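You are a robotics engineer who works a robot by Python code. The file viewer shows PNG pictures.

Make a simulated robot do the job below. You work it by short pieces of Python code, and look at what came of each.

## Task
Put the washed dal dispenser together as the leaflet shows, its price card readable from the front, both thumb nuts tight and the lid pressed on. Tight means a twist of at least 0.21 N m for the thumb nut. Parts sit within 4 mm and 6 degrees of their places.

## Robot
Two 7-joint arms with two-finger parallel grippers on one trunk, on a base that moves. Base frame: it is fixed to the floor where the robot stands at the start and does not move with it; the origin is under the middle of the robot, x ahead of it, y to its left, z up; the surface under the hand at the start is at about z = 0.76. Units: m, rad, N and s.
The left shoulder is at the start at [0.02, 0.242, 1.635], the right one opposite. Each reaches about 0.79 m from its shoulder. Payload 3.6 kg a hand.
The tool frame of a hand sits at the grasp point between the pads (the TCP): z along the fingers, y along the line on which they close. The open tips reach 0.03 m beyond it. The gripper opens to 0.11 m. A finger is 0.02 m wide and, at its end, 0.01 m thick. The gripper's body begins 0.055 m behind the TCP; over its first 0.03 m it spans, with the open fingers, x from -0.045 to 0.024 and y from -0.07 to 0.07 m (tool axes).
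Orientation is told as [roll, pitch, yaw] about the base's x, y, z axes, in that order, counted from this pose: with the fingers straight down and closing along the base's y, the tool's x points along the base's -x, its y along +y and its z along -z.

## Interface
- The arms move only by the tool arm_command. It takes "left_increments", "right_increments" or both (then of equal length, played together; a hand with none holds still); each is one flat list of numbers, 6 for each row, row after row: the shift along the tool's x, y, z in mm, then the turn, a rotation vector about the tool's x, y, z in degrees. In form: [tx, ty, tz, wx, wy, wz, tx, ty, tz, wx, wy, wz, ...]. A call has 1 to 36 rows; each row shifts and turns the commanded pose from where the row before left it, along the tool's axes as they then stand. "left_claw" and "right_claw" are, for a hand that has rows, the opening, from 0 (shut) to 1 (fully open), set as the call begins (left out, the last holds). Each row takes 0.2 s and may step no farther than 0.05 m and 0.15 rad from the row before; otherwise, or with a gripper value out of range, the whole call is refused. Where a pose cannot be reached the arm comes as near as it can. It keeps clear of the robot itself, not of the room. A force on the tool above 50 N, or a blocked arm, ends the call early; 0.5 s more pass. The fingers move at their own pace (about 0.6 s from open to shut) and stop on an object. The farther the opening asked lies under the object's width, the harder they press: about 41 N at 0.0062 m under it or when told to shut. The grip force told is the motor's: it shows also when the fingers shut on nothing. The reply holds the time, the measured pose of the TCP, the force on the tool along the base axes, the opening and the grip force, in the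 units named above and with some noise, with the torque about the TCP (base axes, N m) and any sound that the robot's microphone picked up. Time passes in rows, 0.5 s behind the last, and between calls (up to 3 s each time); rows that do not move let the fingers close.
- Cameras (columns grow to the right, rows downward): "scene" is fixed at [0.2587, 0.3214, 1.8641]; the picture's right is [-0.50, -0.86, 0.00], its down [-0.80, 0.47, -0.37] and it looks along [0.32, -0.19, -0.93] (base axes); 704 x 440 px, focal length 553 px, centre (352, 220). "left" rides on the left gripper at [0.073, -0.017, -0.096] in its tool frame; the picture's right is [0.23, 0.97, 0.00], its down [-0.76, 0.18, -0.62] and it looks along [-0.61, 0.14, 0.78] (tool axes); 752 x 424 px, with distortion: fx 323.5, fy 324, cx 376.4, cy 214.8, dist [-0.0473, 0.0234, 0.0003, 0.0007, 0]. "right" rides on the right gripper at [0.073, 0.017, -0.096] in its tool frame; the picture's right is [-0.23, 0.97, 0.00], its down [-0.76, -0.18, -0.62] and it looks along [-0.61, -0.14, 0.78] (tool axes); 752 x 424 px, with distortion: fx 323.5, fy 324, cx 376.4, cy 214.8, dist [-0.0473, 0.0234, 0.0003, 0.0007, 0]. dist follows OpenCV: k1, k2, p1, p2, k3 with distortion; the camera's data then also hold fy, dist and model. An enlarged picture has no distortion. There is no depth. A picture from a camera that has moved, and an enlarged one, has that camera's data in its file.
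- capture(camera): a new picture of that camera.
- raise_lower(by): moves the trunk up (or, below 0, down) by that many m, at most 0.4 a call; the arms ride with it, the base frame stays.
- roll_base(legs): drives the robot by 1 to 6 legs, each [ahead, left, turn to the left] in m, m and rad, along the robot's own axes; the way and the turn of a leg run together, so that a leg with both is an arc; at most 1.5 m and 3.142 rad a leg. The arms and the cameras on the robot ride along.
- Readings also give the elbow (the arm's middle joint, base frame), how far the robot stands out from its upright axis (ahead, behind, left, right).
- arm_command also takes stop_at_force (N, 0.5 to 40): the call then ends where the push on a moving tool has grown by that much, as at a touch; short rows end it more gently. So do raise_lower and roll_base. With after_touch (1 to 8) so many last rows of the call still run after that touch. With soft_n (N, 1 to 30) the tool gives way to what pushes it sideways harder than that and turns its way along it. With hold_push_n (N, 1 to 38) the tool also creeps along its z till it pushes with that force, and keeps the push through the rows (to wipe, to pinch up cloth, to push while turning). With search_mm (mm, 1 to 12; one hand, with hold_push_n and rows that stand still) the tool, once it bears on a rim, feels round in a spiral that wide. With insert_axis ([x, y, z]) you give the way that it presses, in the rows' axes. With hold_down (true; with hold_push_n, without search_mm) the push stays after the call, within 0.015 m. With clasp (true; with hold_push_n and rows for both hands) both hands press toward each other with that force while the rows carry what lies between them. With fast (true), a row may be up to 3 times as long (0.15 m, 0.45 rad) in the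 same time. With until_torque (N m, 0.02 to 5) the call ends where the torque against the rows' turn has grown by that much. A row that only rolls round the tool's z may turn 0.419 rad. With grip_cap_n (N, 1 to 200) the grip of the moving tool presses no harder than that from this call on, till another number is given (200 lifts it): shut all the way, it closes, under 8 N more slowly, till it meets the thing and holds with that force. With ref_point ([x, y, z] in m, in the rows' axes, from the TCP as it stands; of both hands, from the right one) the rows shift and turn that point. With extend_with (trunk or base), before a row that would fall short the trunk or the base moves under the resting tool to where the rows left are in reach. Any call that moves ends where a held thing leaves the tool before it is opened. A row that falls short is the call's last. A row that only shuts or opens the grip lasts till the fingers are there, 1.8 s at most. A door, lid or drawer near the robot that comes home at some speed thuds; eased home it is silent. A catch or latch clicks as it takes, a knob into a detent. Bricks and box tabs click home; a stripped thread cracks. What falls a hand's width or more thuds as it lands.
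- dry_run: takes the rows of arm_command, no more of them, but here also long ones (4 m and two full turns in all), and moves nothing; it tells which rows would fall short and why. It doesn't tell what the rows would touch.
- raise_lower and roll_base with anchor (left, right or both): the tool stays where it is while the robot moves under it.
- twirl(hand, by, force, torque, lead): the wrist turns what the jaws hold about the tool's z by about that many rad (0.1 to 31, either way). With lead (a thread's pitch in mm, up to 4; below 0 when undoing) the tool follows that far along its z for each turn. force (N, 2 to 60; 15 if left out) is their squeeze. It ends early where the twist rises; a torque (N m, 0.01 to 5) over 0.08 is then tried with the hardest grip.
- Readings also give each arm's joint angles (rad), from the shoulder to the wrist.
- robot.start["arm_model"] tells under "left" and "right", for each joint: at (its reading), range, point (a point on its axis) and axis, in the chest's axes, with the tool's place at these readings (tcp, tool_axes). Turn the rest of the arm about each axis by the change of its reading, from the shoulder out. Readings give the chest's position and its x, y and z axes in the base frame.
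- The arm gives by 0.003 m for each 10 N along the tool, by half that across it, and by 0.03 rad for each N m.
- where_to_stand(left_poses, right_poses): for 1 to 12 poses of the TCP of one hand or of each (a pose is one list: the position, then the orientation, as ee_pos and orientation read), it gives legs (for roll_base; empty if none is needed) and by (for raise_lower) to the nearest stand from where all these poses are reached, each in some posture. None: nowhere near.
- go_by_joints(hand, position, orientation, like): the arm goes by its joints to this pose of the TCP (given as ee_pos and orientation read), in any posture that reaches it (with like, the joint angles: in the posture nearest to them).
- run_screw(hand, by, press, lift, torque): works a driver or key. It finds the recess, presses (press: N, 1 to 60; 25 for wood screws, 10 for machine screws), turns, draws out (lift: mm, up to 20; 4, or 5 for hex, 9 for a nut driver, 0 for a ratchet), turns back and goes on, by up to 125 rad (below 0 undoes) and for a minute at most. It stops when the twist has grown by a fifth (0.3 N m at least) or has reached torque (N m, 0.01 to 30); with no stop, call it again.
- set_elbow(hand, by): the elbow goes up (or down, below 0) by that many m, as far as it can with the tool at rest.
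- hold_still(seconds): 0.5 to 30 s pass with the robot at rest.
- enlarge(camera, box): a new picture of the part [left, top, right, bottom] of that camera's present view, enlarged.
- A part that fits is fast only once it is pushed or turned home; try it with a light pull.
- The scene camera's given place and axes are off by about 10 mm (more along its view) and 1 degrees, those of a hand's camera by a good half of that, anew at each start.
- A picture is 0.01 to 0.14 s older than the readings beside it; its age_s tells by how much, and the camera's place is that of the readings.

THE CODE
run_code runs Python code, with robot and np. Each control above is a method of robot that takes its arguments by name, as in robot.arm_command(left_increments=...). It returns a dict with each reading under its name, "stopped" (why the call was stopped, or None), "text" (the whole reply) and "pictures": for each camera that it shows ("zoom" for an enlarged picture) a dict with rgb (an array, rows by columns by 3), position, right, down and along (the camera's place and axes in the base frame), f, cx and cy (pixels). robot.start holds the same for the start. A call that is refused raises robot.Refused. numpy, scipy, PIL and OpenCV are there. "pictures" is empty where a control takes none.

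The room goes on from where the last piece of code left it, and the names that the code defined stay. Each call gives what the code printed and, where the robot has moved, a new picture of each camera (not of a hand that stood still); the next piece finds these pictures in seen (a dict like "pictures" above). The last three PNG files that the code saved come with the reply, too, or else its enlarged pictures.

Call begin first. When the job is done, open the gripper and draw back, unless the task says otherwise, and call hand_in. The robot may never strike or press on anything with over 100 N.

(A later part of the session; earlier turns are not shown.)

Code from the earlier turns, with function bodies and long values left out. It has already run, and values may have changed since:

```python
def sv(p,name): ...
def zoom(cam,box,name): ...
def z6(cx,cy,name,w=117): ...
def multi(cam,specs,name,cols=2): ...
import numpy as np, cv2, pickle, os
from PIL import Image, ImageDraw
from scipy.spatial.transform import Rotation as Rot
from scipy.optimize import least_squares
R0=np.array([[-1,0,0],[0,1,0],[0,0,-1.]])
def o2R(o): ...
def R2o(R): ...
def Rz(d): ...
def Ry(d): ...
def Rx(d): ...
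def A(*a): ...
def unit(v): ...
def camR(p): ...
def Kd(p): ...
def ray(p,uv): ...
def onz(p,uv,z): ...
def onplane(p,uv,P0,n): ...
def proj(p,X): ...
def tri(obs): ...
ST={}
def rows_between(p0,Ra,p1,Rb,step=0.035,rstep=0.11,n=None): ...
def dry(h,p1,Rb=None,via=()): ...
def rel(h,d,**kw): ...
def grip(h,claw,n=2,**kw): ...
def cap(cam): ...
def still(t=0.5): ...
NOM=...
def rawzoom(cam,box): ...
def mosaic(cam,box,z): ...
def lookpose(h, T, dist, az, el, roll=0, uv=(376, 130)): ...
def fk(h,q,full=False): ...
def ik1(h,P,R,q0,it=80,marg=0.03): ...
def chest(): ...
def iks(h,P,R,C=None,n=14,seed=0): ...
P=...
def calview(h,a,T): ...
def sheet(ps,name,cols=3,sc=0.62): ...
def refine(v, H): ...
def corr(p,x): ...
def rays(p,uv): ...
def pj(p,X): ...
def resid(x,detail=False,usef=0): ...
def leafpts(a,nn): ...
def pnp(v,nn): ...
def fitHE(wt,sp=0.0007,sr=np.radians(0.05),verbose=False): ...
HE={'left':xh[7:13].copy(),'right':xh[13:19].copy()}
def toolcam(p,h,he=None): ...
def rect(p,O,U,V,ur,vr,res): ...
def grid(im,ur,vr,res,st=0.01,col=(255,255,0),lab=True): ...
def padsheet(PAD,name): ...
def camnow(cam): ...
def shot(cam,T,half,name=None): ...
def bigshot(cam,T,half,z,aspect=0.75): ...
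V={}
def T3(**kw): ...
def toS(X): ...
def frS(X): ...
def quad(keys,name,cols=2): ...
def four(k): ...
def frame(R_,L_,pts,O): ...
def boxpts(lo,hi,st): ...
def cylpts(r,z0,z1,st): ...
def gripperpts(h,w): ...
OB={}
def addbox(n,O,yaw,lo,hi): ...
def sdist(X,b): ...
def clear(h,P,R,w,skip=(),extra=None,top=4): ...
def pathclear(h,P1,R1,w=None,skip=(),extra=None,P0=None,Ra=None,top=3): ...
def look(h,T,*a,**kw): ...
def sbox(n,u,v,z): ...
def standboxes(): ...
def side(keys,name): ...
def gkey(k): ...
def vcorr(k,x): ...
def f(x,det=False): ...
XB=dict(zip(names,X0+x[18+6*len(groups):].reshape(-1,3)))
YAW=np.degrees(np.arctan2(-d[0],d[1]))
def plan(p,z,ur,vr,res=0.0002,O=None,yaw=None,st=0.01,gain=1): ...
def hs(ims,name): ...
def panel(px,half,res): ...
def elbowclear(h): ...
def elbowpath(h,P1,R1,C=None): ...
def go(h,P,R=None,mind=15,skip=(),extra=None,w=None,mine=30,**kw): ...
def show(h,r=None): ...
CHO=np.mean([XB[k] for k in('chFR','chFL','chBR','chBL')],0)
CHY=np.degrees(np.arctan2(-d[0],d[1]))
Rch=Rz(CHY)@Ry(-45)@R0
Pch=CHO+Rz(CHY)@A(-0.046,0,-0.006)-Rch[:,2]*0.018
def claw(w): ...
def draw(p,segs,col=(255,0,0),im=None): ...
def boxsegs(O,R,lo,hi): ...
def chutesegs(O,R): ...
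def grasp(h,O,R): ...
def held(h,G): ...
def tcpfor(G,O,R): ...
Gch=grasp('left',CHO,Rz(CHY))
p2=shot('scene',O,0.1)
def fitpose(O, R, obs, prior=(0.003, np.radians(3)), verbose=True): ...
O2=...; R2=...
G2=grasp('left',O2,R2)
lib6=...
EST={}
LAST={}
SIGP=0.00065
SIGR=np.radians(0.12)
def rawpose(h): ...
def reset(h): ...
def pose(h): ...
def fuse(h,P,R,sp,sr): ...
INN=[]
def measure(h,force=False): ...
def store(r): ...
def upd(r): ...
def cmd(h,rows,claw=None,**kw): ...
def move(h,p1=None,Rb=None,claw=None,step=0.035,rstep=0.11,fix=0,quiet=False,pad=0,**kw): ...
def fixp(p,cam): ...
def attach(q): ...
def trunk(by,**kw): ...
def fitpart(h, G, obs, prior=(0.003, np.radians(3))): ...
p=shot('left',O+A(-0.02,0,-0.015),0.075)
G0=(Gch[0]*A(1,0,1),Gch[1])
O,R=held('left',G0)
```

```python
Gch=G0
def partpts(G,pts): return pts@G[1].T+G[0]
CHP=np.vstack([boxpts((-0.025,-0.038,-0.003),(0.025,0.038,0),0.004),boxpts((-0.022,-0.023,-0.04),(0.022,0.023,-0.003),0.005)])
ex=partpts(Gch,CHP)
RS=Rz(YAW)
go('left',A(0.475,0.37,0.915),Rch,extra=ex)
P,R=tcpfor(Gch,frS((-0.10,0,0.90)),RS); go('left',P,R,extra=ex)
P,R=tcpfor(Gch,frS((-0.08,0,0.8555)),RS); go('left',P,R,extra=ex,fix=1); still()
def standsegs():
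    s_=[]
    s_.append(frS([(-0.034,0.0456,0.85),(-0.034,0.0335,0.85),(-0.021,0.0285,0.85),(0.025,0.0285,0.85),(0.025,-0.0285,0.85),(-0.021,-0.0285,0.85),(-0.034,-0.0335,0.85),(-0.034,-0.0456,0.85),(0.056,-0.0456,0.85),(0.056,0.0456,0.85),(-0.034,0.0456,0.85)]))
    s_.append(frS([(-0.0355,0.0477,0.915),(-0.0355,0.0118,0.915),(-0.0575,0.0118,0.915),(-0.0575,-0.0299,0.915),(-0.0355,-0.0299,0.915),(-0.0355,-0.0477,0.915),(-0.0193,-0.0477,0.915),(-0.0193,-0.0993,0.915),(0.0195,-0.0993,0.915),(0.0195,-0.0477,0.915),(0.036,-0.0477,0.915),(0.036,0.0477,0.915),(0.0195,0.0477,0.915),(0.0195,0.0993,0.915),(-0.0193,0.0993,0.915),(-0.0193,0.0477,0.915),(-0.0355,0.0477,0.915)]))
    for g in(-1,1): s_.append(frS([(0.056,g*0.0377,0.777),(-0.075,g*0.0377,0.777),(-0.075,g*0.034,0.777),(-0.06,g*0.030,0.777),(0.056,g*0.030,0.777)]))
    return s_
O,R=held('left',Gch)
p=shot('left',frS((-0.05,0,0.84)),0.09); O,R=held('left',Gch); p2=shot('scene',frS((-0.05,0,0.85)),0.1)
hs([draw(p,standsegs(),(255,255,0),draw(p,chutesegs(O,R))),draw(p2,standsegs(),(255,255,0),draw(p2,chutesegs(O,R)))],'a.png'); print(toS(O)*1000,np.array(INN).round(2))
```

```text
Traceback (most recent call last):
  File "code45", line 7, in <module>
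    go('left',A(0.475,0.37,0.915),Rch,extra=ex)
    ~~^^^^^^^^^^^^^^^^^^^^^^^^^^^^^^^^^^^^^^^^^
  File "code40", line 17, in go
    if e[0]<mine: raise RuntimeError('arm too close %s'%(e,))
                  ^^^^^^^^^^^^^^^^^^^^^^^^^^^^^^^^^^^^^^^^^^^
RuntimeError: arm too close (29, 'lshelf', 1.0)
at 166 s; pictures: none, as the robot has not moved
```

```python
go('left',A(0.49,0.455,0.885),Rch,extra=ex)
r=upd(robot.set_elbow(hand='left',by=-0.06)); print(ST['left_elbow'],elbowclear('left'))
go('left',A(0.485,0.37,0.915),Rch,extra=ex)
P,R=tcpfor(Gch,frS((-0.10,0.06,0.905)),RS); go('left',P,R,extra=ex); print(ST['left_elbow'])
P,R=tcpfor(Gch,frS((-0.08,0,0.8555)),RS); go('left',P,R,extra=ex,fix=1); still()
def standsegs():
    s_=[]
    s_.append(frS([(-0.034,0.0456,0.85),(-0.034,0.0335,0.85),(-0.021,0.0285,0.85),(0.025,0.0285,0.85),(0.025,-0.0285,0.85),(-0.021,-0.0285,0.85),(-0.034,-0.0335,0.85),(-0.034,-0.0456,0.85),(0.056,-0.0456,0.85),(0.056,0.0456,0.85),(-0.034,0.0456,0.85)]))
    s_.append(frS([(-0.0355,0.0477,0.915),(-0.0355,0.0118,0.915),(-0.0575,0.0118,0.915),(-0.0575,-0.0299,0.915),(-0.0355,-0.0299,0.915),(-0.0355,-0.0477,0.915),(-0.0193,-0.0477,0.915),(-0.0193,-0.0993,0.915),(0.0195,-0.0993,0.915),(0.0195,-0.0477,0.915),(0.036,-0.0477,0.915),(0.036,0.0477,0.915),(0.0195,0.0477,0.915),(0.0195,0.0993,0.915),(-0.0193,0.0993,0.915),(-0.0193,0.0477,0.915),(-0.0355,0.0477,0.915)]))
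    for g in(-1,1): s_.append(frS([(0.056,g*0.0377,0.777),(-0.075,g*0.0377,0.777),(-0.075,g*0.034,0.777),(-0.06,g*0.030,0.777),(0.056,g*0.030,0.777)]))
    return s_
p=shot('left',frS((-0.05,0,0.84)),0.09); O,R=held('left',Gch); p2=shot('scene',frS((-0.05,0,0.85)),0.1)
hs([draw(p,standsegs(),(255,255,0),draw(p,chutesegs(O,R))),draw(p2,standsegs(),(255,255,0),draw(p2,chutesegs(O,R)))],'a.png'); print(toS(O)*1000,np.array(INN).round(2))
```

```text
left p [0.4905 0.4546 0.8854] S [-213.1  383.2  885.4] o [ -0.17 -44.75  -8.59] F [0.1, -0.3, 0.0] T [0.01, 0.04, 0.01] w 0.0149 gf 24.8 stop None
   elbow [0.1091, 0.4769, 1.1698] predicted [0.1096 0.4772 1.169 ] (56, 'lshelf')
[0.0864, 0.4242, 1.1114] (51, 'lshelf')
left p [0.4853 0.3702 0.9145] S [-179.5  305.6  914.5] o [  0.   -44.86  -8.77] F [-0.1, 0.0, 0.1] T [0.01, 0.01, -0.02] w 0.0149 gf 24.5 stop None
   elbow [0.0652, 0.392, 1.0867] predicted [0.0656 0.395  1.0897] (50, 'lshelf')
left p [0.3944 0.1416 0.9134] S [-156.9   60.6  913.4] o [  0.11 -45.38 -27.16] F [-0.1, -0.4, -0.1] T [-0.02, 0.02, 0.03] w 0.0001 gf 31.8 stop stopped in row 8 (left hand): the held thing left the tool; the commanded pose is now the measured one
Traceback (most recent call last):
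  File "code46", line 5, in <module>
    P,R=tcpfor(Gch,frS((-0.10,0.06,0.905)),RS); go('left',P,R,extra=ex); print(ST['left_elbow'])
                                                ~~^^^^^^^^^^^^^^^^^^^^^
  File "code40", line 23, in go
    if r['stopped'] and 'stop_at_force' not in kw: raise RuntimeError(r['stopped'])
                                                   ^^^^^^^^^^^^^^^^^^^^^^^^^^^^^^^^
RuntimeError: stopped in row 8 (left hand): the held thing left the tool; the commanded pose is now the measured one
at 172 s; pictures: scene, left
```

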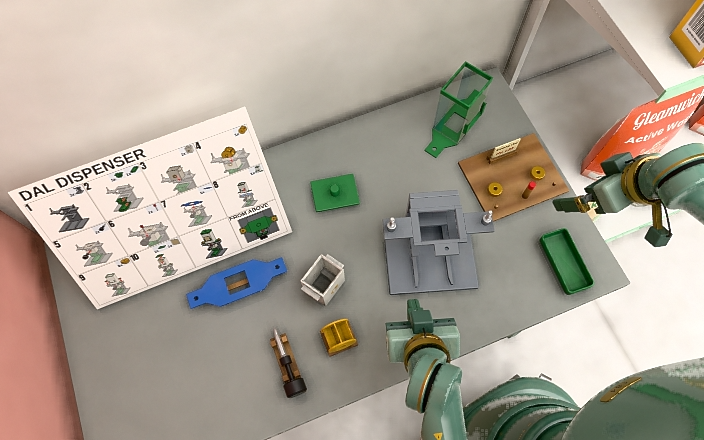

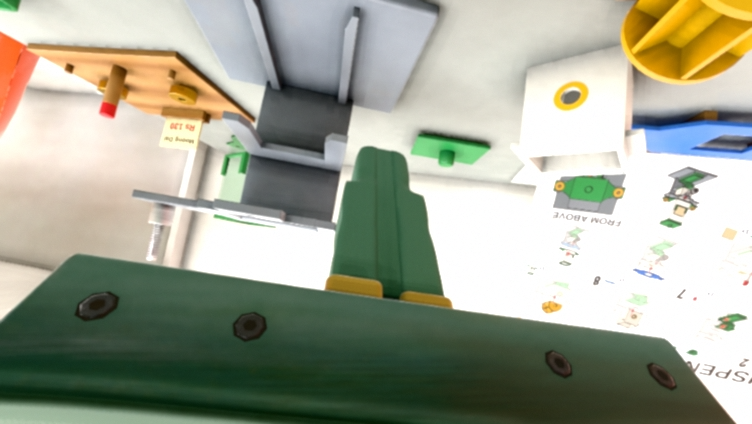

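```python
print(ST)
go('left',A(0.40,0.15,1.0),None)
go('left',A(0.36,0.14,1.02),Rz(-27)@Ry(-10)@R0,claw=1)
```

```text
{'stopped': 'stopped in row 8 (left hand): the held thing left the tool; the commanded pose is now the measured one', 'time_s': 171.3, 'left_ee_pos': [0.3944, 0.1416, 0.9134], 'left_orientation': [0.002, -0.792, -0.474], 'left_force': [-0.1, -0.4, -0.1], 'left_torque': [-0.02, 0.02, 0.03], 'left_grip_width': 0.0001, 'left_grasp_force': 31.8, 'left_joint angles': [-0.154, 0.239, -0.326, 1.906, 0.51, -0.998, 0.15], 'left_elbow': [0.0031, 0.309, 1.0584], 'right_ee_pos': [0.4012, -0.2091, 1.0187], 'right_orientation': [-0.002, -0.431, 0.002], 'right_force': [0.5, -0.2, 0.4], 'right_torque': [-0.04, -0.01, 0.01], 'right_grip_width': 0.1098, 'right_grasp_force': 0.0, 'right_joint angles': [0.161, 0.37, -0.375, 2.157, 0.951, -2.136, 1.248], 'right_elbow': [0.0972, -0.3447, 1.071], 'trunk travel left (down, up)': [-0.474, 0.289], 'robot x, y, heading': [-0.0011, -0.0005, -0.003], 'stands out': [0.423, 0.286, 0.37, 0.413], 'chest position': [0.0139, -0.0003, 1.3616], 'chest axes': [[0.9993, 0.0, -0.037], [0.0, 1.0, -0.0001], [0.037, 0.0001, 0.9993]], 'arm_model': {'left': {'at': [0.19757, -0.0754, -0.25255, 1.47533, 0.68277, -2.07921, 0.96499], 'range': [[-1.15192, 2.96706], [-0.40143, 2.56563], [-2.56563, 2.56563], [0.03491, 2.51327], [-2.86234, 2.86234], [-2.86234, 2.86234], [-3.00197, 3.00197]], 'point': [[0.0195, 0.1737, 0.0003], [0.0195, 0.2417, 0.0003], [0.0379, 0.2347, -0.0913], [0.1082, 0.2109, -0.2987], [0.1998, 0.1859, -0.3171], [0.3878, 0.1359, -0.2947], [0.3878, 0.1359, -0.3497]], 'axis': [[0.0, -1.0, 0.0], [0.9805, 0.0, 0.1965], [-0.1959, 0.0754, 0.9777], [-0.2593, -0.9655, 0.0224], [-0.9601, 0.2552, -0.1145], [-0.7117, -0.493, 0.5005], [0.0004, 0.0001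, 1.0]], 'slides': [False, False, False, False, False, False, False], 'tcp': [0.3877, 0.1359, -0.4847], 'tool_axes': [[-1.0, 0.0001, 0.0004], [0.0001, 1.0, -0.0001], [-0.0004, -0.0001, -1.0]]}, 'right': {'at': [0.17226, -0.10315, -0.18658, 1.45421, 0.60196, -2.01551, 0.86691], 'range': [[-1.15192, 2.96706], [-0.40143, 2.56563], [-2.56563, 2.56563], [0.03491, 2.51327], [-2.86234, 2.86234], [-2.86234, 2.86234], [-3.00197, 3.00197]], 'point': [[0.0195, -0.1737, 0.0003], [0.0195, -0.2417, 0.0003], [0.0355, -0.2321, -0.0915], [0.1009, -0.2042, -0.3], [0.1927, -0.1838, -0.3224], [0.3843, -0.1456, -0.3082], [0.3843, -0.1456, -0.3632]], 'axis': [[0.0, -1.0, 0.0], [-0.9852, 0.0, -0.1716], [0.1707, 0.103, -0.9799], [0.2001, -0.9774, -0.0679], [0.9781, 0.1952, 0.0722], [0.6601, -0.5604, -0.5002], [-0.0002, -0.0001, -1.0]], 'slides': [False, False, False, False, False, False, False], 'tcp': [0.3842, -0.1456, -0.4982], 'tool_axes': [[-1.0, -0.0001, 0.0002], [-0.0001, 1.0, -0.0001], [-0.0002, -0.0001, -1.0]]}}, "right joints allow a turn about the tool's z of": [1.745, -4.712], "left joints allow a turn about the tool's z of": [5.411, -0.698], 'left_mean force': [0.11, -0.05, -0.44], 'right_mean force': [0.31, 0.21, 0.44], 'right hand out of reach, approached as far as the arm can': 'row 1', 'the left forearm leant on something, up to 36 N': '', 'stops so far': 1, 'the left forearm leant on something, up to 11 N': '', 'stopped in row 8 (left hand)': 'the held thing left the tool; the commanded pose is now the measured one'}
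left p [0.3997 0.1493 1.0012] S [-155.6   69.9 1001.2] o [  0.11 -45.49 -27.04] F [0.4, 0.6, 0.0] T [0.01, 0.02, -0.01] w 0.0001 gf 32.0 stop None
left p [0.3601 0.1397 1.0191] S [-186.6   43.4 1019.1] o [  0.34  -9.97 -26.93] F [0.1, 0.4, -0.1] T [0.0, -0.02, 0.01] w 0.1098 gf 0.0 stop None
at 176 s; pictures: scene, left
```

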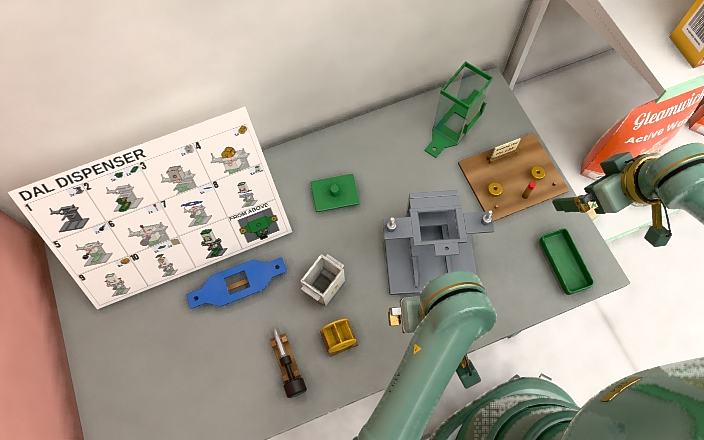

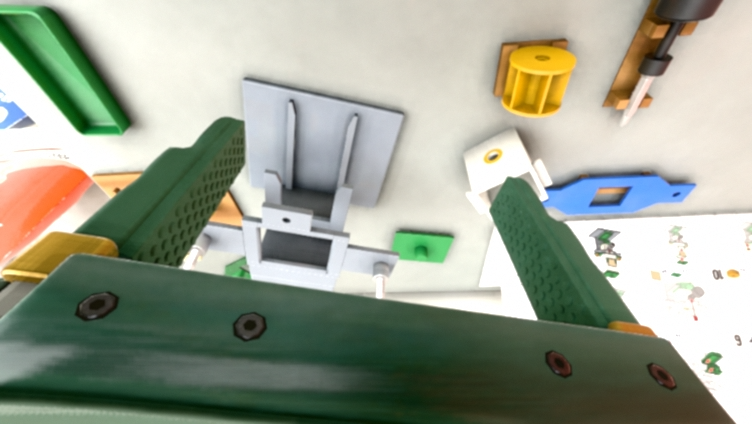

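```python
go('left',A(0.33,0.25,1.0),Rz(0)@Ry(15)@R0); still()
sv(fixp(rawzoom('left',[0,0,752,424]),'left'),'a.png')
sv(mosaic('scene',[0,0,704,440],2),'b.png')
```

```text
left p [0.3296 0.2512 1.0004] S [-264.3  128.9 1000.4] o [-0.23 15.24  0.06] F [0.3, -0.1, -0.4] T [-0.01, -0.01, 0.0] w 0.1098 gf 0.1 stop None
at 178 s; pictures: scene, left, a.png, b.png
```

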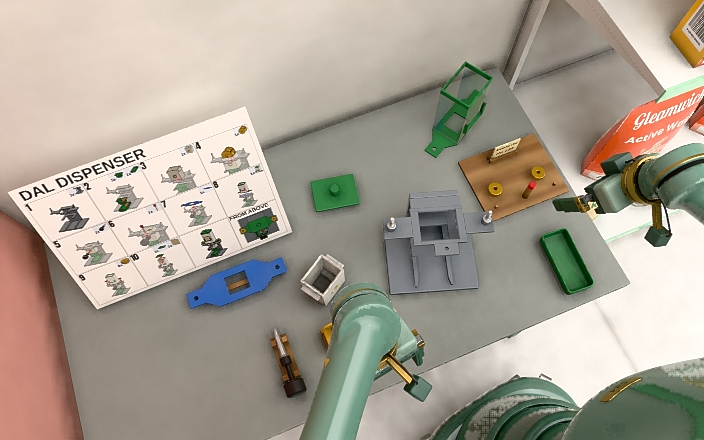

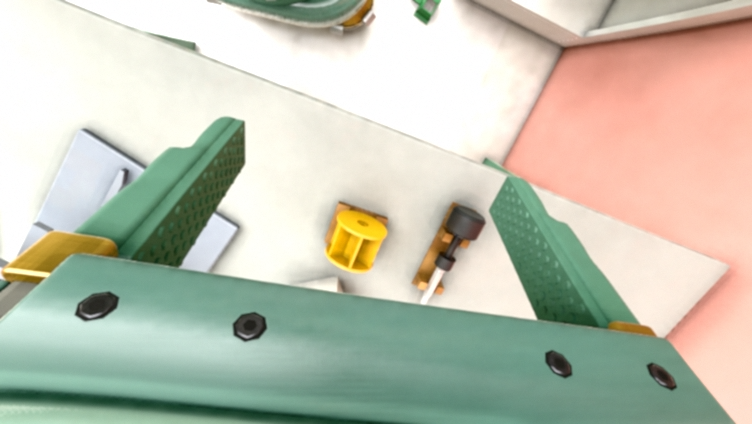

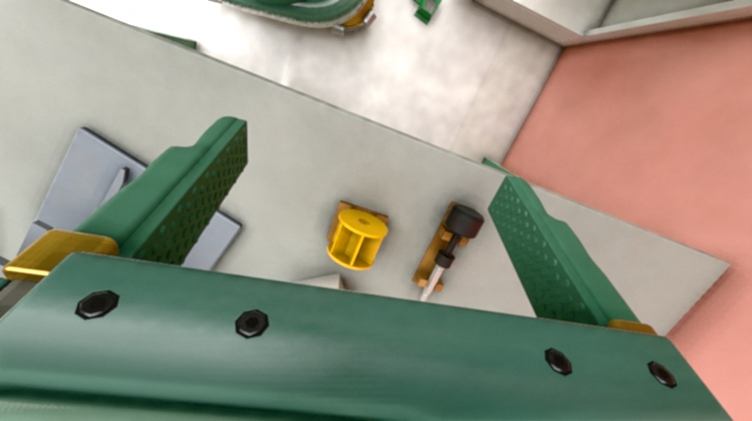

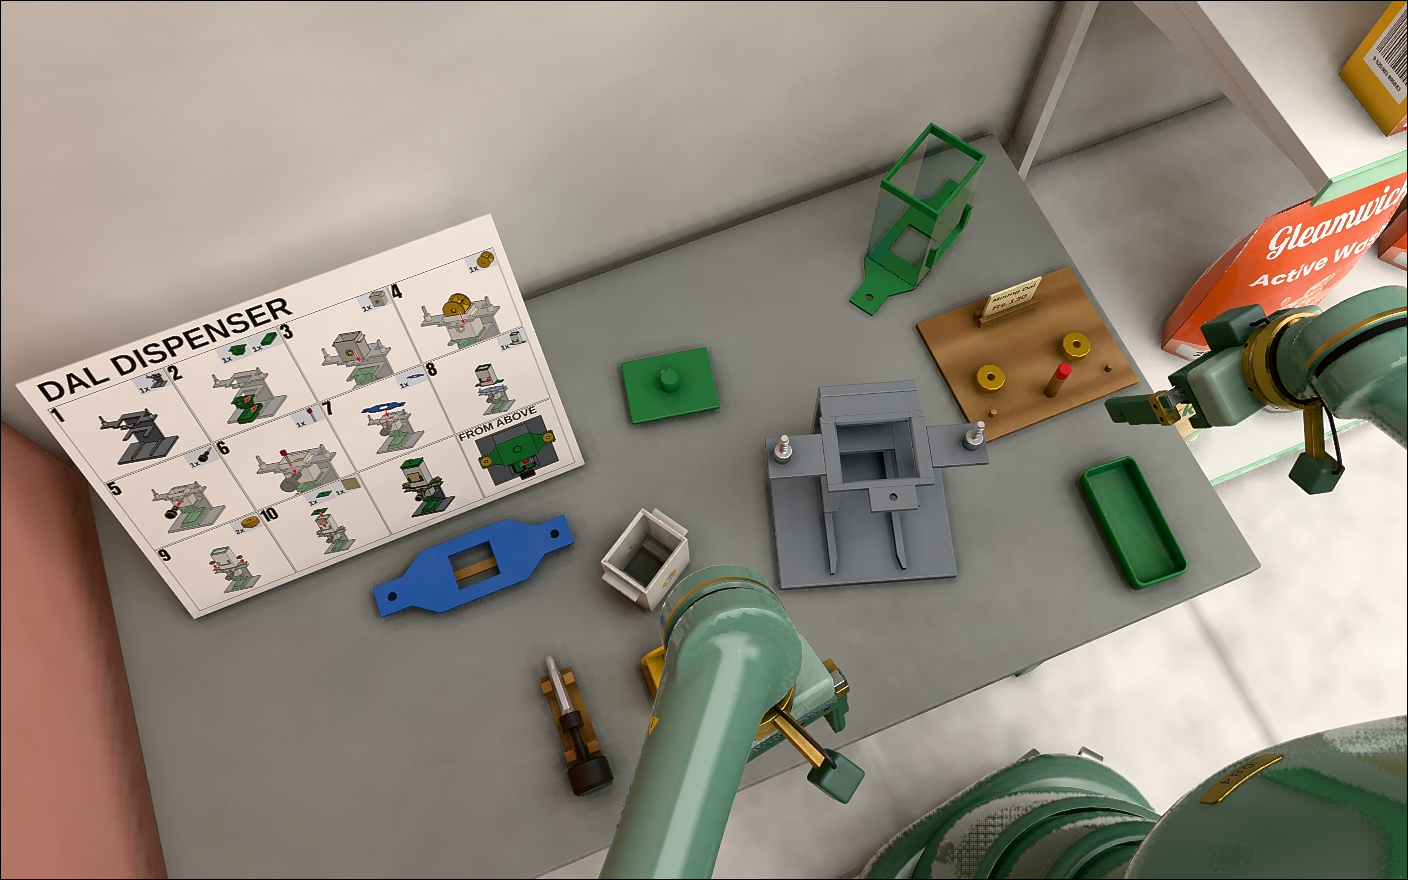

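```python
c=camnow('left'); F0=onz(c,(426,8),0.03); print(F0)
go('left',A(0.31,0.25,1.0),Rz(-10)@Ry(28)@R0); still()
V['f1']=shot('left',F0,0.16,'a.png'); V['f1w']=fixp(rawzoom('left',[0,0,752,424]),'left'); sv(V['f1w'],'b.png')
for z in(0.03,0.05,0.07,0.09,0.11,0.14):
    for yaw in(0,):
        r=robot.where_to_stand(left_poses=[[float(F0[0]),float(F0[1]),z,0,0,yaw]]); print(z,r['text'])
```

```text
[0.0665 0.3957 0.03  ]
left p [0.3099 0.2498 0.9994] S [-281.3  118.7  999.4] o [  0.17  27.9  -10.08] F [0.8, 0.5, 0.2] T [-0.03, 0.01, -0.02] w 0.1098 gf 0.1 stop None
0.03 legs: None
by: None
0.05 legs: None
by: None
0.07 legs: None
by: None
0.09 legs: None
by: None
0.11 legs: None
by: None
0.14 legs: None
by: None
at 180 s; pictures: scene, left, a.png, b.png
```

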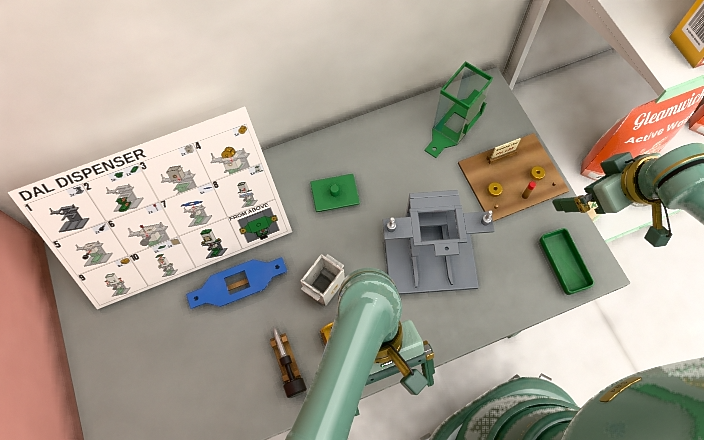

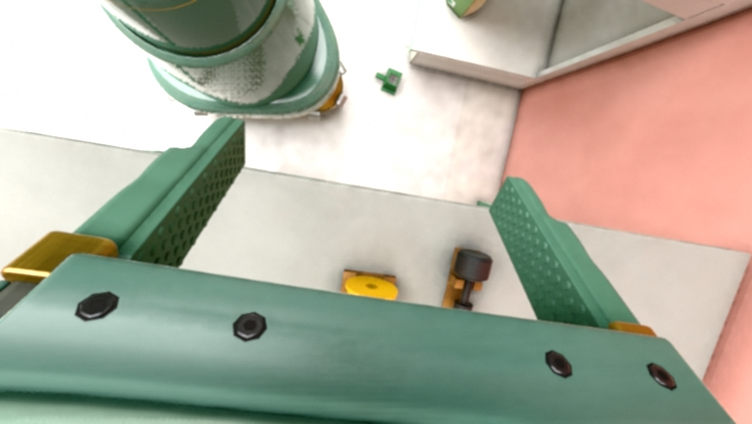

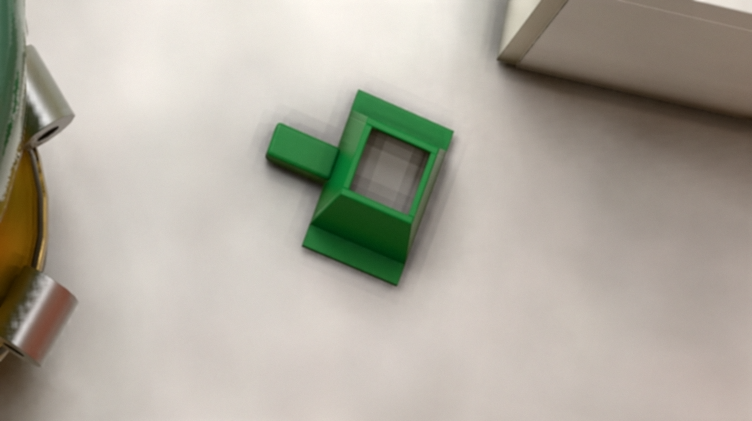

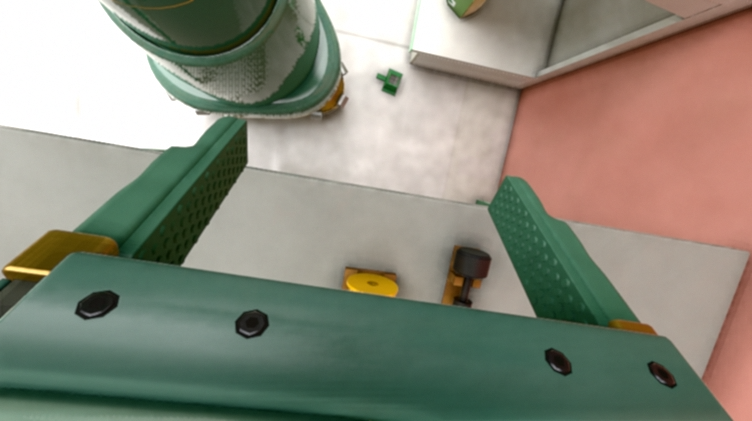

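```python
for z in(0.10,0.13,0.16,0.2,0.25,0.3):
    for (x_,y_) in((0.3,0.3),(0.2,0.38)):
        r=robot.where_to_stand(left_poses=[[x_,y_,z,0,0,0]]); print(z,x_,y_,r['text'].replace('\n',' '))
for z in(0.05,0.1,0.15,0.2):
    print(z,dry('left',A(0.3,0.33,z),R0))
```

```text
0.1 0.3 0.3 legs: None by: None
0.1 0.2 0.38 legs: None by: None
0.13 0.3 0.3 legs: None by: None
0.13 0.2 0.38 legs: None by: None
0.16 0.3 0.3 legs: None by: None
0.16 0.2 0.38 legs: None by: None
0.2 0.3 0.3 legs: [[0.0, 0.075, 0.0], [0.0, 0.0, -0.262]] by: -0.4
0.2 0.2 0.38 legs: [[0.0, 0.075, 0.0]] by: -0.4
0.25 0.3 0.3 legs: [] by: -0.4
0.25 0.2 0.38 legs: [[0.0, 0.075, 0.0]] by: -0.4
0.3 0.3 0.3 legs: [] by: -0.4
0.3 0.2 0.38 legs: [] by: -0.4
0.05 left hand would fall short: row 4, 5, 6, 7, 8, 9, 10 (row 4: the arm is stretched; short by 0.059 m and 0.017 rad; no clear posture reaches the last pose from here; with extend_with the robot looks for a place from which the rows are in reach)
0.1 left hand would fall short: row 4, 5, 6, 7, 8, 9, 10 (row 4: the arm is stretched; short by 0.036 m and 0.017 rad; no clear posture reaches the last pose from here; with extend_with the robot looks for a place from which the rows are in reach)
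0.15 left hand would fall short: row 4, 5, 6, 7, 8, 9 (row 4: the arm is stretched; short by 0.053 m and 0.035 rad; the last pose is in reach with the trunk moved by -0.45 m; with extend_with the robot looks for a place from which the rows are in reach)
0.2 left hand would fall short: row 4, 5, 6, 7, 8, 9 (row 4: the arm is stretched; short by 0.027 m and 0.017 rad; the last pose is in reach with the trunk moved by -0.45 m; with extend_with the robot looks for a place from which the rows are in reach)
at 180 s; pictures: scene
```

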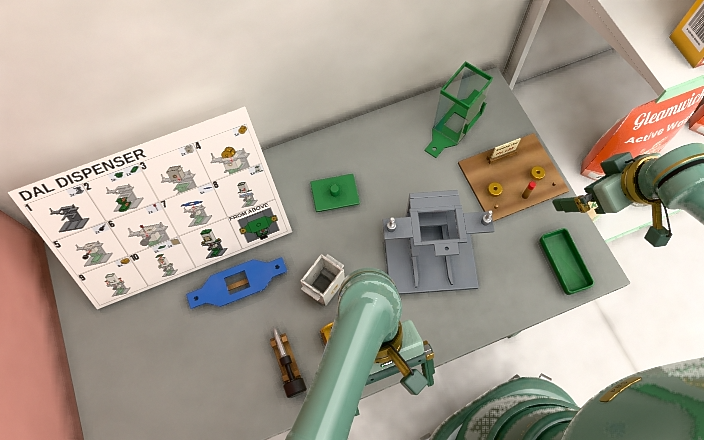

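```python
go('left',A(0.45,0.30,1.0),Rz(-5)@Ry(-25)@R0)
go('right',A(0.30,-0.27,1.0),Rz(-45)@Ry(-25)@R0)
go('right',A(0.24,-0.38,0.97),Rz(-95)@Ry(-20)@R0); still()
V['r1']=fixp(rawzoom('right',[0,0,752,424]),'right'); sv(V['r1'],'a.png')
print(dry('right',A(0.12,-0.45,0.92),Rz(-150)@Ry(-20)@R0))
p=shot('scene',A(0.49,0.27,0.80),0.19)
segs=[np.array([XB[k] for k in('hoFR','hoFL','hoBL','hoBR','hoFR')]),np.array([XB['rovF'],XB['rovB']]),np.array([XB['shtip'],XB['shend']])]
Image.fromarray(draw(p,segs)).save('b.png')
```

```text
left p [0.4503 0.3008 0.9999] S [-179.1  227.8  999.9] o [ -0.17 -24.75  -5.04] F [0.2, 0.2, -1.3] T [-0.02, 0.0, 0.0] w 0.1098 gf 0.1 stop None
right p [ 0.2996 -0.2691  0.9998] S [ -55.3 -348.5  999.8] o [  0.11 -24.87 -45.21] F [-0.3, 0.1, 0.3] T [-0.03, -0.05, 0.04] w 0.1098 gf 0.1 stop None
right p [ 0.24   -0.3805  0.9704] S [ -57.9 -474.8  970.4] o [ -0.17 -20.23 -94.88] F [0.3, 0.5, -0.7] T [0.01, 0.01, -0.01] w 0.1098 gf 0.1 stop None
every row is in reach
at 187 s; pictures: scene, right, left, a.png, b.png
```

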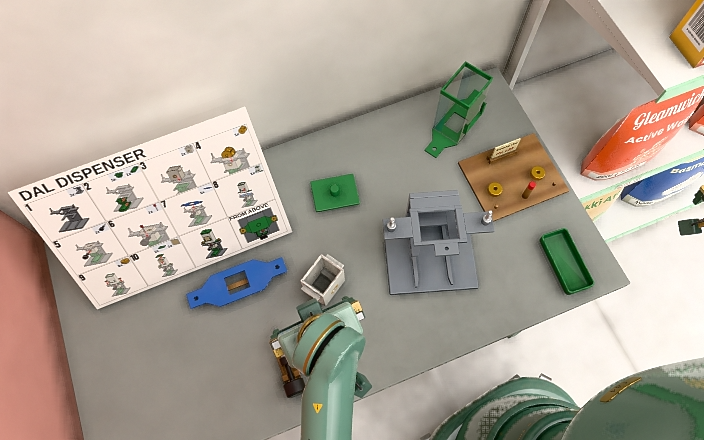

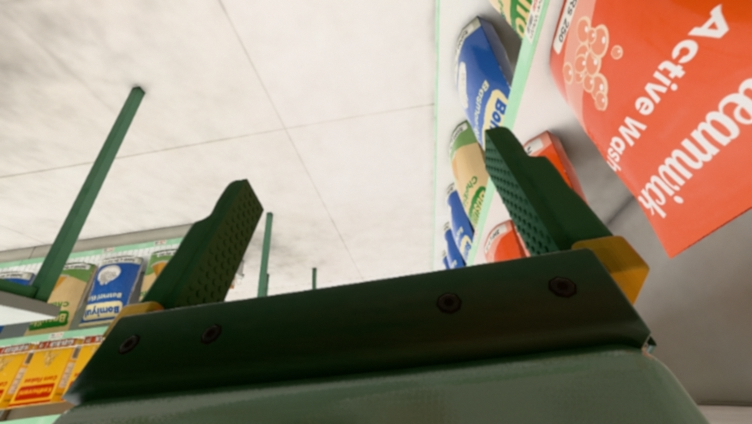

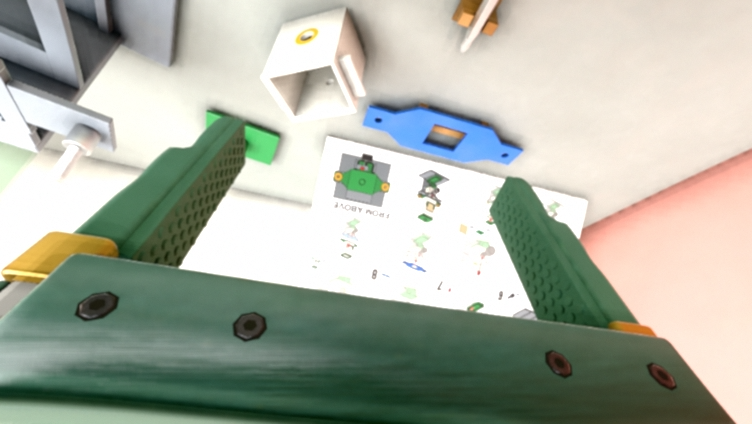

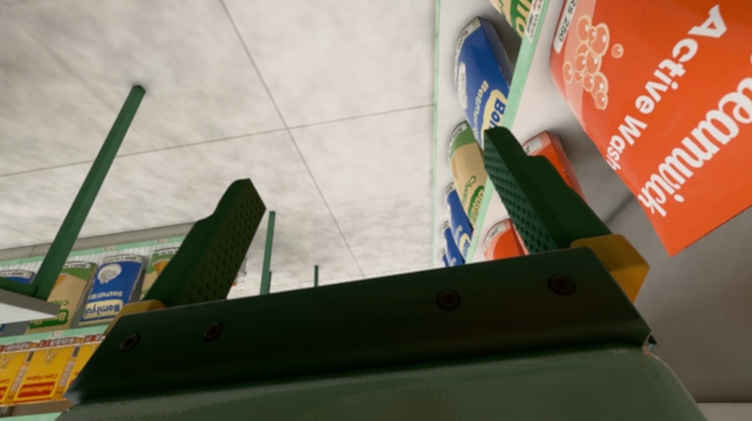

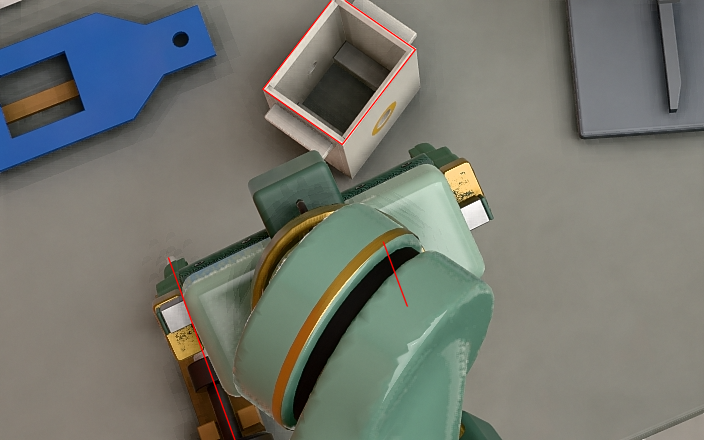

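```python
print(onz(V['r1'],(137,88),0),onz(V['r1'],(270,212),0),onz(V['r1'],(317,266),0),onz(V['r1'],(60,315),0.76),onz(V['r1'],(42,300),0.72))
print(onz(V['r1'],(437,50),0.1),onz(V['r1'],(432,250),0.1))
go('right',A(0.16,-0.42,1.0),Rz(-165)@Ry(-20)@R0); still()
V['r2']=fixp(rawzoom('right',[0,0,752,424]),'right'); sv(V['r2'],'a.png'); print(ST['right_elbow'])
```

```text
[-0.6887 -0.7463  0.    ] [-0.7257 -1.6405  0.    ] [-0.8426 -2.5056  0.    ] [-0.7801 -0.8666  0.76  ] [-0.8248 -0.8366  0.72  ]
[ 0.3537 -0.9016  0.1   ] [ 0.1171 -2.3995  0.1   ]
Traceback (most recent call last):
  File "code52", line 4, in <module>
    go('right',A(0.16,-0.42,1.0),Rz(-165)@Ry(-20)@R0); still()
    ~~^^^^^^^^^^^^^^^^^^^^^^^^^^^^^^^^^^^^^^^^^^^^^^^
  File "code40", line 19, in go
    if 'every row' not in t: raise RuntimeError(t)
                             ^^^^^^^^^^^^^^^^^^^^^
RuntimeError: right hand would fall short: row 2, 3, 4, 5 (row 2: the arm would meet the robot's body; short by 0.009 m and 0.122 rad; another posture of the arm reaches the last pose; with extend_with the robot looks for a place from which the rows are in reach)
at 187 s; pictures: scene
```

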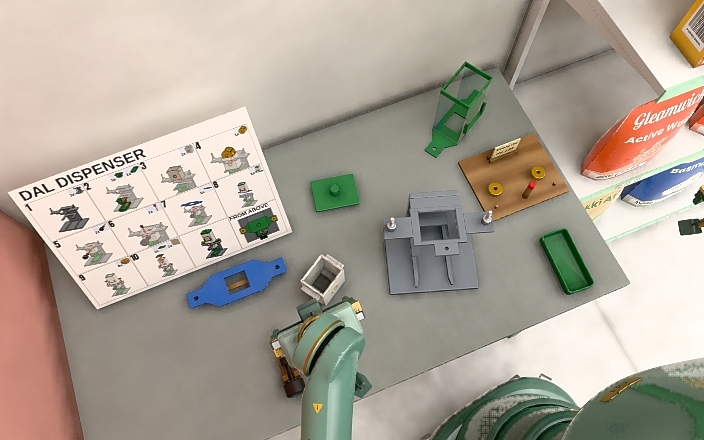

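```python
go('right',A(0.12,-0.45,0.92),Rz(-150)@Ry(-20)@R0); still()
V['r2']=fixp(rawzoom('right',[0,0,752,424]),'right'); sv(V['r2'],'a.png'); print(ST['right_elbow'])
```

```text
right p [ 0.1201 -0.4506  0.9198] S [-133.  -591.7  919.8] o [  -0.06  -19.6  -150.17] F [-0.5, -0.7, 0.5] T [0.01, 0.0, -0.01] w 0.1098 gf 0.0 stop None
[-0.041, -0.2314, 1.0531]
at 190 s; pictures: scene, right, a.png
```

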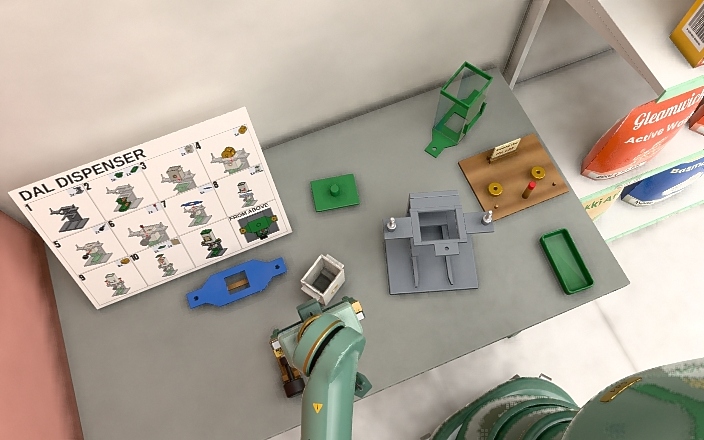

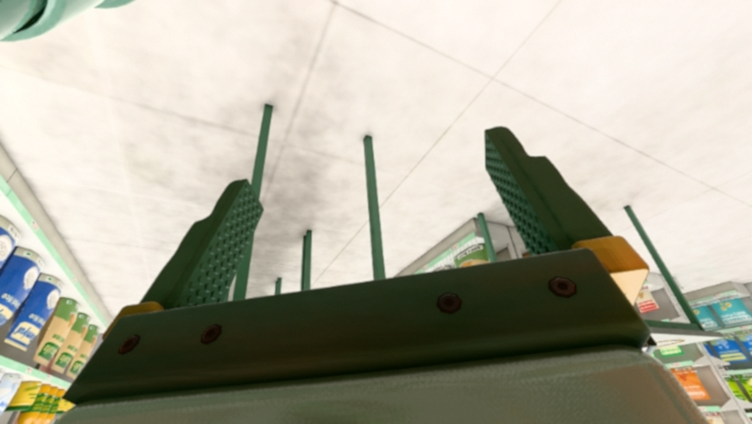

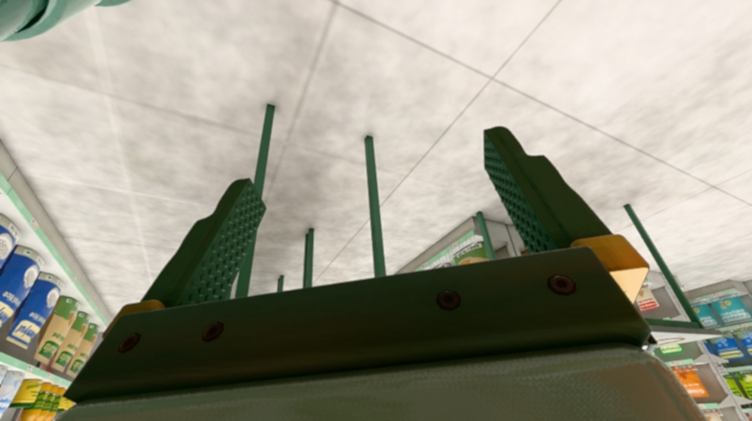

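```python
for uv in[(270,104),(369,136),(309,228),(281,276),(480,212),(628,205)]: print(uv,onz(V['r2'],uv,0))
for uv in[(5,150),(60,250)]: print(uv,onz(V['r2'],uv,0))
print('base rim',[onz(V['f1w'],uv,0.2).round(3) for uv in[(250,118),(320,105),(342,65),(150,62)]])
print('shelf plinth',[onz(V['f1w'],uv,0).round(3) for uv in[(410,68),(520,90)]], 'table leg',onz(V['f1w'],(476,203),0))
go('right',A(0.24,-0.38,0.97),Rz(-95)@Ry(-20)@R0)
go('right',A(0.34,-0.25,1.0),Rz(0)@Ry(-25)@R0)
```

```text
(270, 104) [-0.6068 -0.3496  0.    ]
(369, 136) [-0.6724 -0.7503  0.    ]
(309, 228) [-1.4887 -0.6093  0.    ]
(281, 276) [-2.2951 -0.4948  0.    ]
(480, 212) [-1.1118 -1.5915  0.    ]
(628, 205) [-0.8474 -2.5162  0.    ]
(5, 150) [-1.0855  0.6313 -0.    ]
(60, 250) [-2.0217  0.823   0.    ]
base rim [array([ 0.2 , -0.01,  0.2 ]), array([0.159, 0.175, 0.2  ]), array([0.054, 0.234, 0.2  ]), array([ 0.073, -0.247,  0.2  ])]
shelf plinth [array([0.  , 0.46, 0.  ]), array([0.052, 0.856, 0.   ])] table leg [0.4548 0.7287 0.    ]
   (right pose reset: off by [ 1.3  3.6 -1.4] [-0.1   0.17  0.17] )
right p [ 0.2413 -0.3764  0.9686] S [ -58.6 -470.6  968.6] o [ -0.17 -20.11 -94.77] F [-0.8, -0.7, 0.9] T [0.01, -0.01, -0.02] w 0.1098 gf 0.0 stop None
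right p [ 0.3389 -0.252   0.9995] S [ -28.  -315.4  999.5] o [ -0.06 -24.58  -0.06] F [-0.1, -0.1, -0.7] T [-0.02, 0.0, 0.0] w 0.1098 gf 0.1 stop None
at 196 s; pictures: scene, right
```

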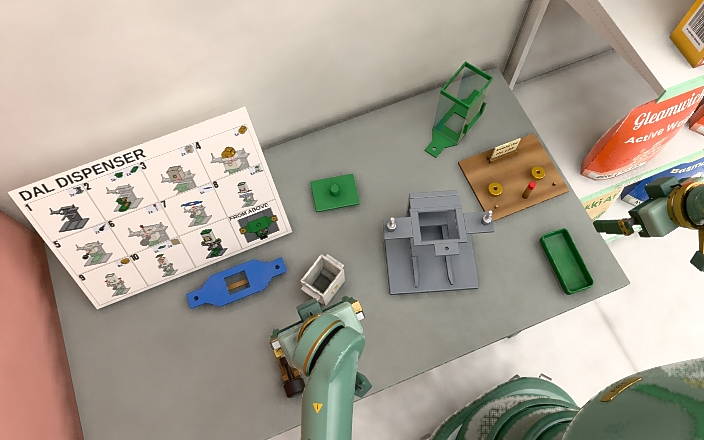

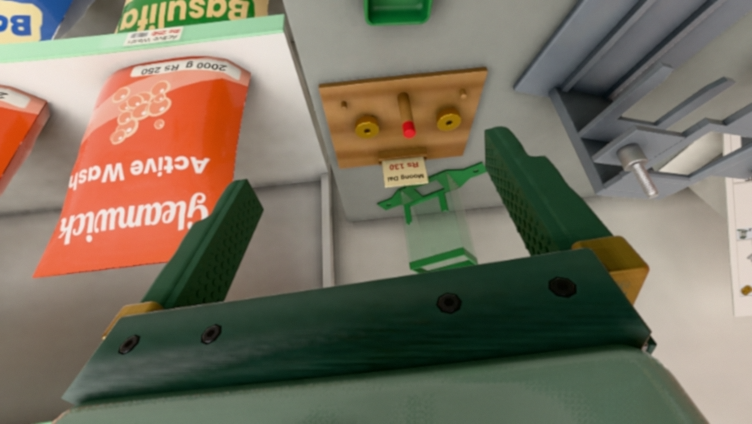

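```python
addbox('reartable',(-0.52,-0.27,0),-8.3,(-1.0,-0.65,0),(0,0,0.8))
addbox('tleg',(0.455,0.729,0),-8.3,(-0.03,-0.03,0),(0.03,0.03,0.7))
go('left',A(0.37,0.22,0.97),Ry(-15)@R0)
go('right',A(0.36,-0.21,0.97),Ry(-15)@R0)
def roll(legs,**kw):
    r=robot.roll_base(legs=legs,**kw); store(r)
    for h in('left','right'): reset(h)
    print('base',ST['robot x, y, heading'],'stands out',ST['stands out'],'chest',ST['chest position'],'L',ST['left_ee_pos'],ST['left_elbow'],elbowclear('left'),'R',ST['right_ee_pos'],ST['right_elbow'],elbowclear('right'),r['stopped'])
    for l in r['text'].split('\n'):
        if not any(l.startswith(s) for s in('time_s','left_','right_','trunk','robot x','stands','chest','stops so','stopped')) and 'joints allow' not in l: print('   >',l)
    return r
print(ST['left_elbow'],ST['right_elbow'],ST['stands out'])
roll([[-0.28,0.02,0]])
```

```text
left p [0.3702 0.2192 0.9703] S [-213.6  118.7  970.3] o [ -0.06 -15.3    0.17] F [-0.1, -0.2, -0.6] T [0.0, -0.02, 0.0] w 0.1098 gf 0.1 stop None
right p [ 0.3605 -0.2098  0.971 ] S [ -27.9 -268.   971. ] o [ -0.06 -15.41  -0.11] F [-0.5, 0.5, 0.1] T [-0.02, -0.01, -0.02] w 0.1098 gf 0.0 stop None
[0.1047, 0.4088, 1.106] [0.0806, -0.3652, 1.078] [0.397, 0.286, 0.483, 0.437]
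base [-0.0885, 0.0034, -0.004] stands out [0.397, 0.304, 0.483, 0.437] chest [-0.0755, 0.0067, 1.3609] L [0.2801, 0.2236, 0.9697] [0.0191, 0.4141, 1.1053] (1, 'lshelf') R [0.2739, -0.2048, 0.9712] [-0.0084, -0.3603, 1.0776] (223, 'shelf') stopped in leg 1: the robot was blocked (the scanner: something stands in an arm's way); the commanded pose is now the measured one
at 203 s; pictures: scene, right, left
```

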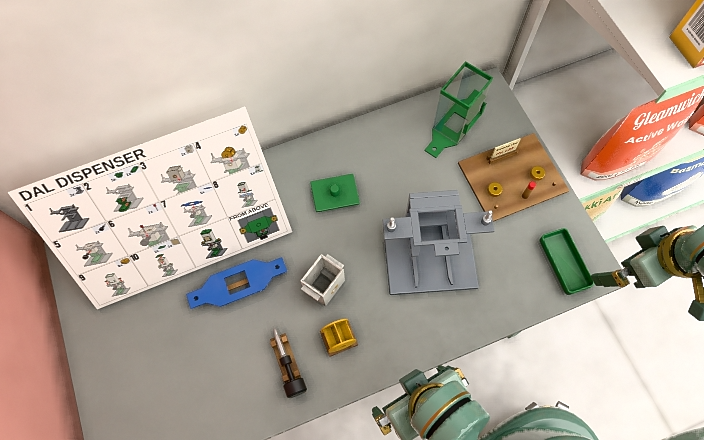

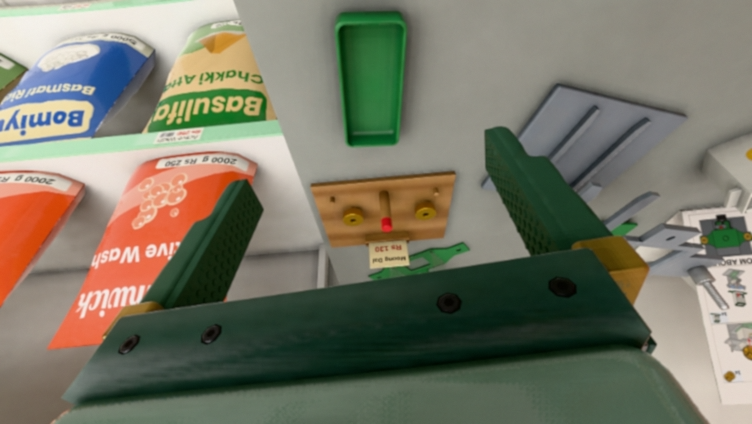

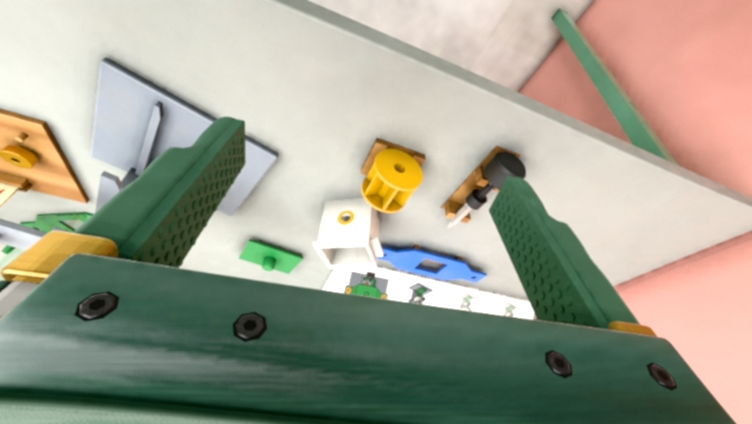

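```python
roll([[0.02,-0.07,0]])
trunk(0.12,anchor='both')
r=upd(robot.set_elbow(hand='left',by=-0.04)); print(ST['left_elbow'],elbowclear('left'),ST['stands out'])
```

```text
base [-0.0706, -0.0627, 0.003] stands out [0.397, 0.309, 0.484, 0.437] chest [-0.055, -0.0595, 1.3609] L [0.3011, 0.1581, 0.9695] [0.0364, 0.3448, 1.103] (70, 'lshelf') R [0.2929, -0.2712, 0.9715] [0.0089, -0.4257, 1.078] (168, 'shelf') None
trunk [-0.0643, -0.0611, 1.4816] L [0.3002, 0.1572, 0.9686] [0.0211, 0.3224, 1.2102] (90, 'lshelf') R [0.293, -0.2696, 0.9727] [0.0014, -0.4219, 1.1957] (166, 'shelf') None
[-0.0274, 0.237, 1.1746] (174, 'lshelf') [0.397, 0.309, 0.362, 0.436]
at 208 s; pictures: scene, right, left
```

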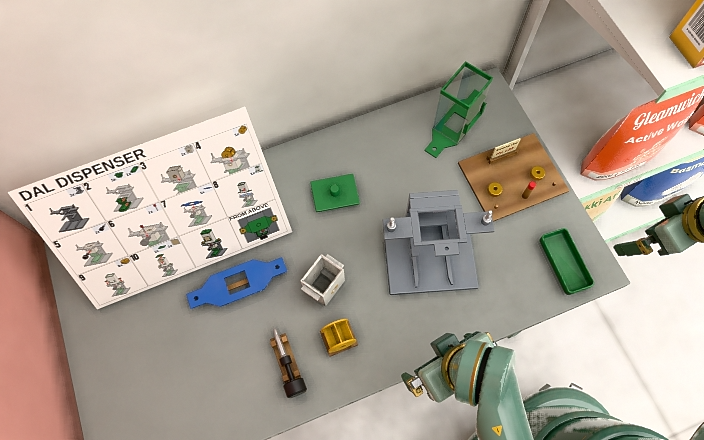

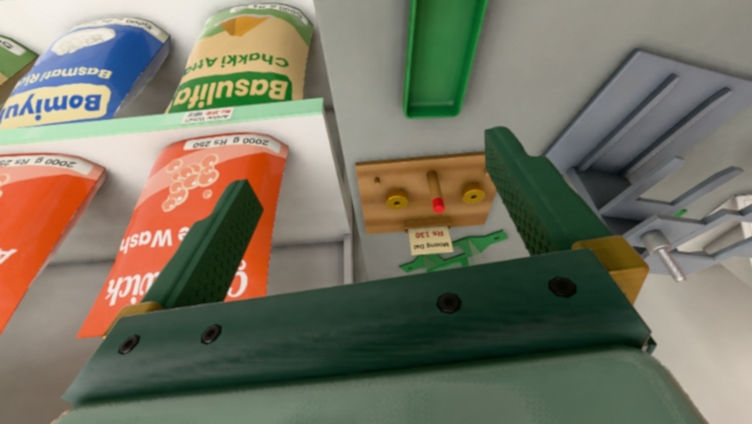

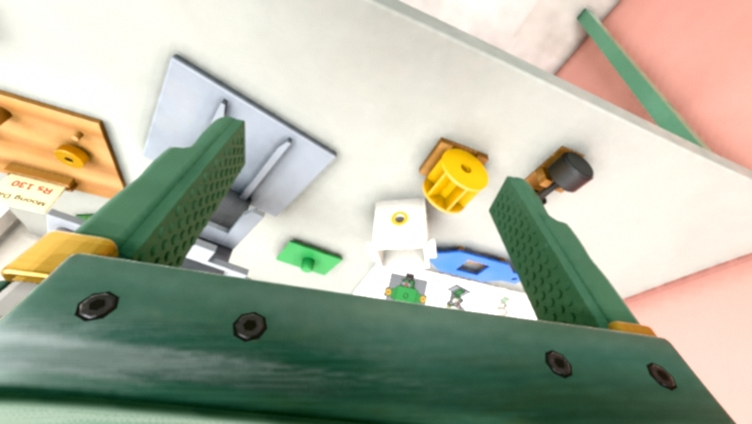

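```python
roll([[-0.18,0.06,0]])
bx,by_,bh=ST['robot x, y, heading']
go('left',A(bx+0.27,by_+0.26,0.80),R0)
go('right',A(bx+0.27,by_-0.26,0.82),R0)
print(ST['left_elbow'],ST['right_elbow'],ST['stands out'])
trunk(-0.2)
```

```text
base [-0.2459, -0.0013, 0.003] stands out [0.399, 0.306, 0.363, 0.436] chest [-0.2424, -0.0033, 1.4812] L [0.1228, 0.2155, 0.9695] [-0.2053, 0.2952, 1.1725] (142, 'lshelf') R [0.116, -0.2118, 0.9707] [-0.1819, -0.3599, 1.1965] (352, 'shelf') None
left p [0.0233 0.2582 0.8001] S [-540.5   -3.6  800.1] o [-0.06 -0.46  0.11] F [0.0, -0.4, 0.1] T [-0.02, -0.04, 0.0] w 0.1098 gf 0.1 stop None
right p [ 0.0234 -0.2612  0.8201] S [-305.  -466.6  820.1] o [-0.23 -0.06  0.11] F [1.1, 0.5, -0.2] T [0.02, -0.04, -0.01] w 0.1098 gf 0.1 stop None
[-0.1968, 0.3021, 1.1759] [-0.1886, -0.352, 1.1891] [0.328, 0.306, 0.369, 0.425]
trunk [-0.2192, -0.002, 1.2828] L [0.0246, 0.2606, 0.6007] [-0.1982, 0.2886, 0.9718] (147, 'lshelf') R [0.0228, -0.2617, 0.6199] [-0.1996, -0.3369, 0.9826] (175, 'table') None
at 216 s; pictures: scene, right, left
```

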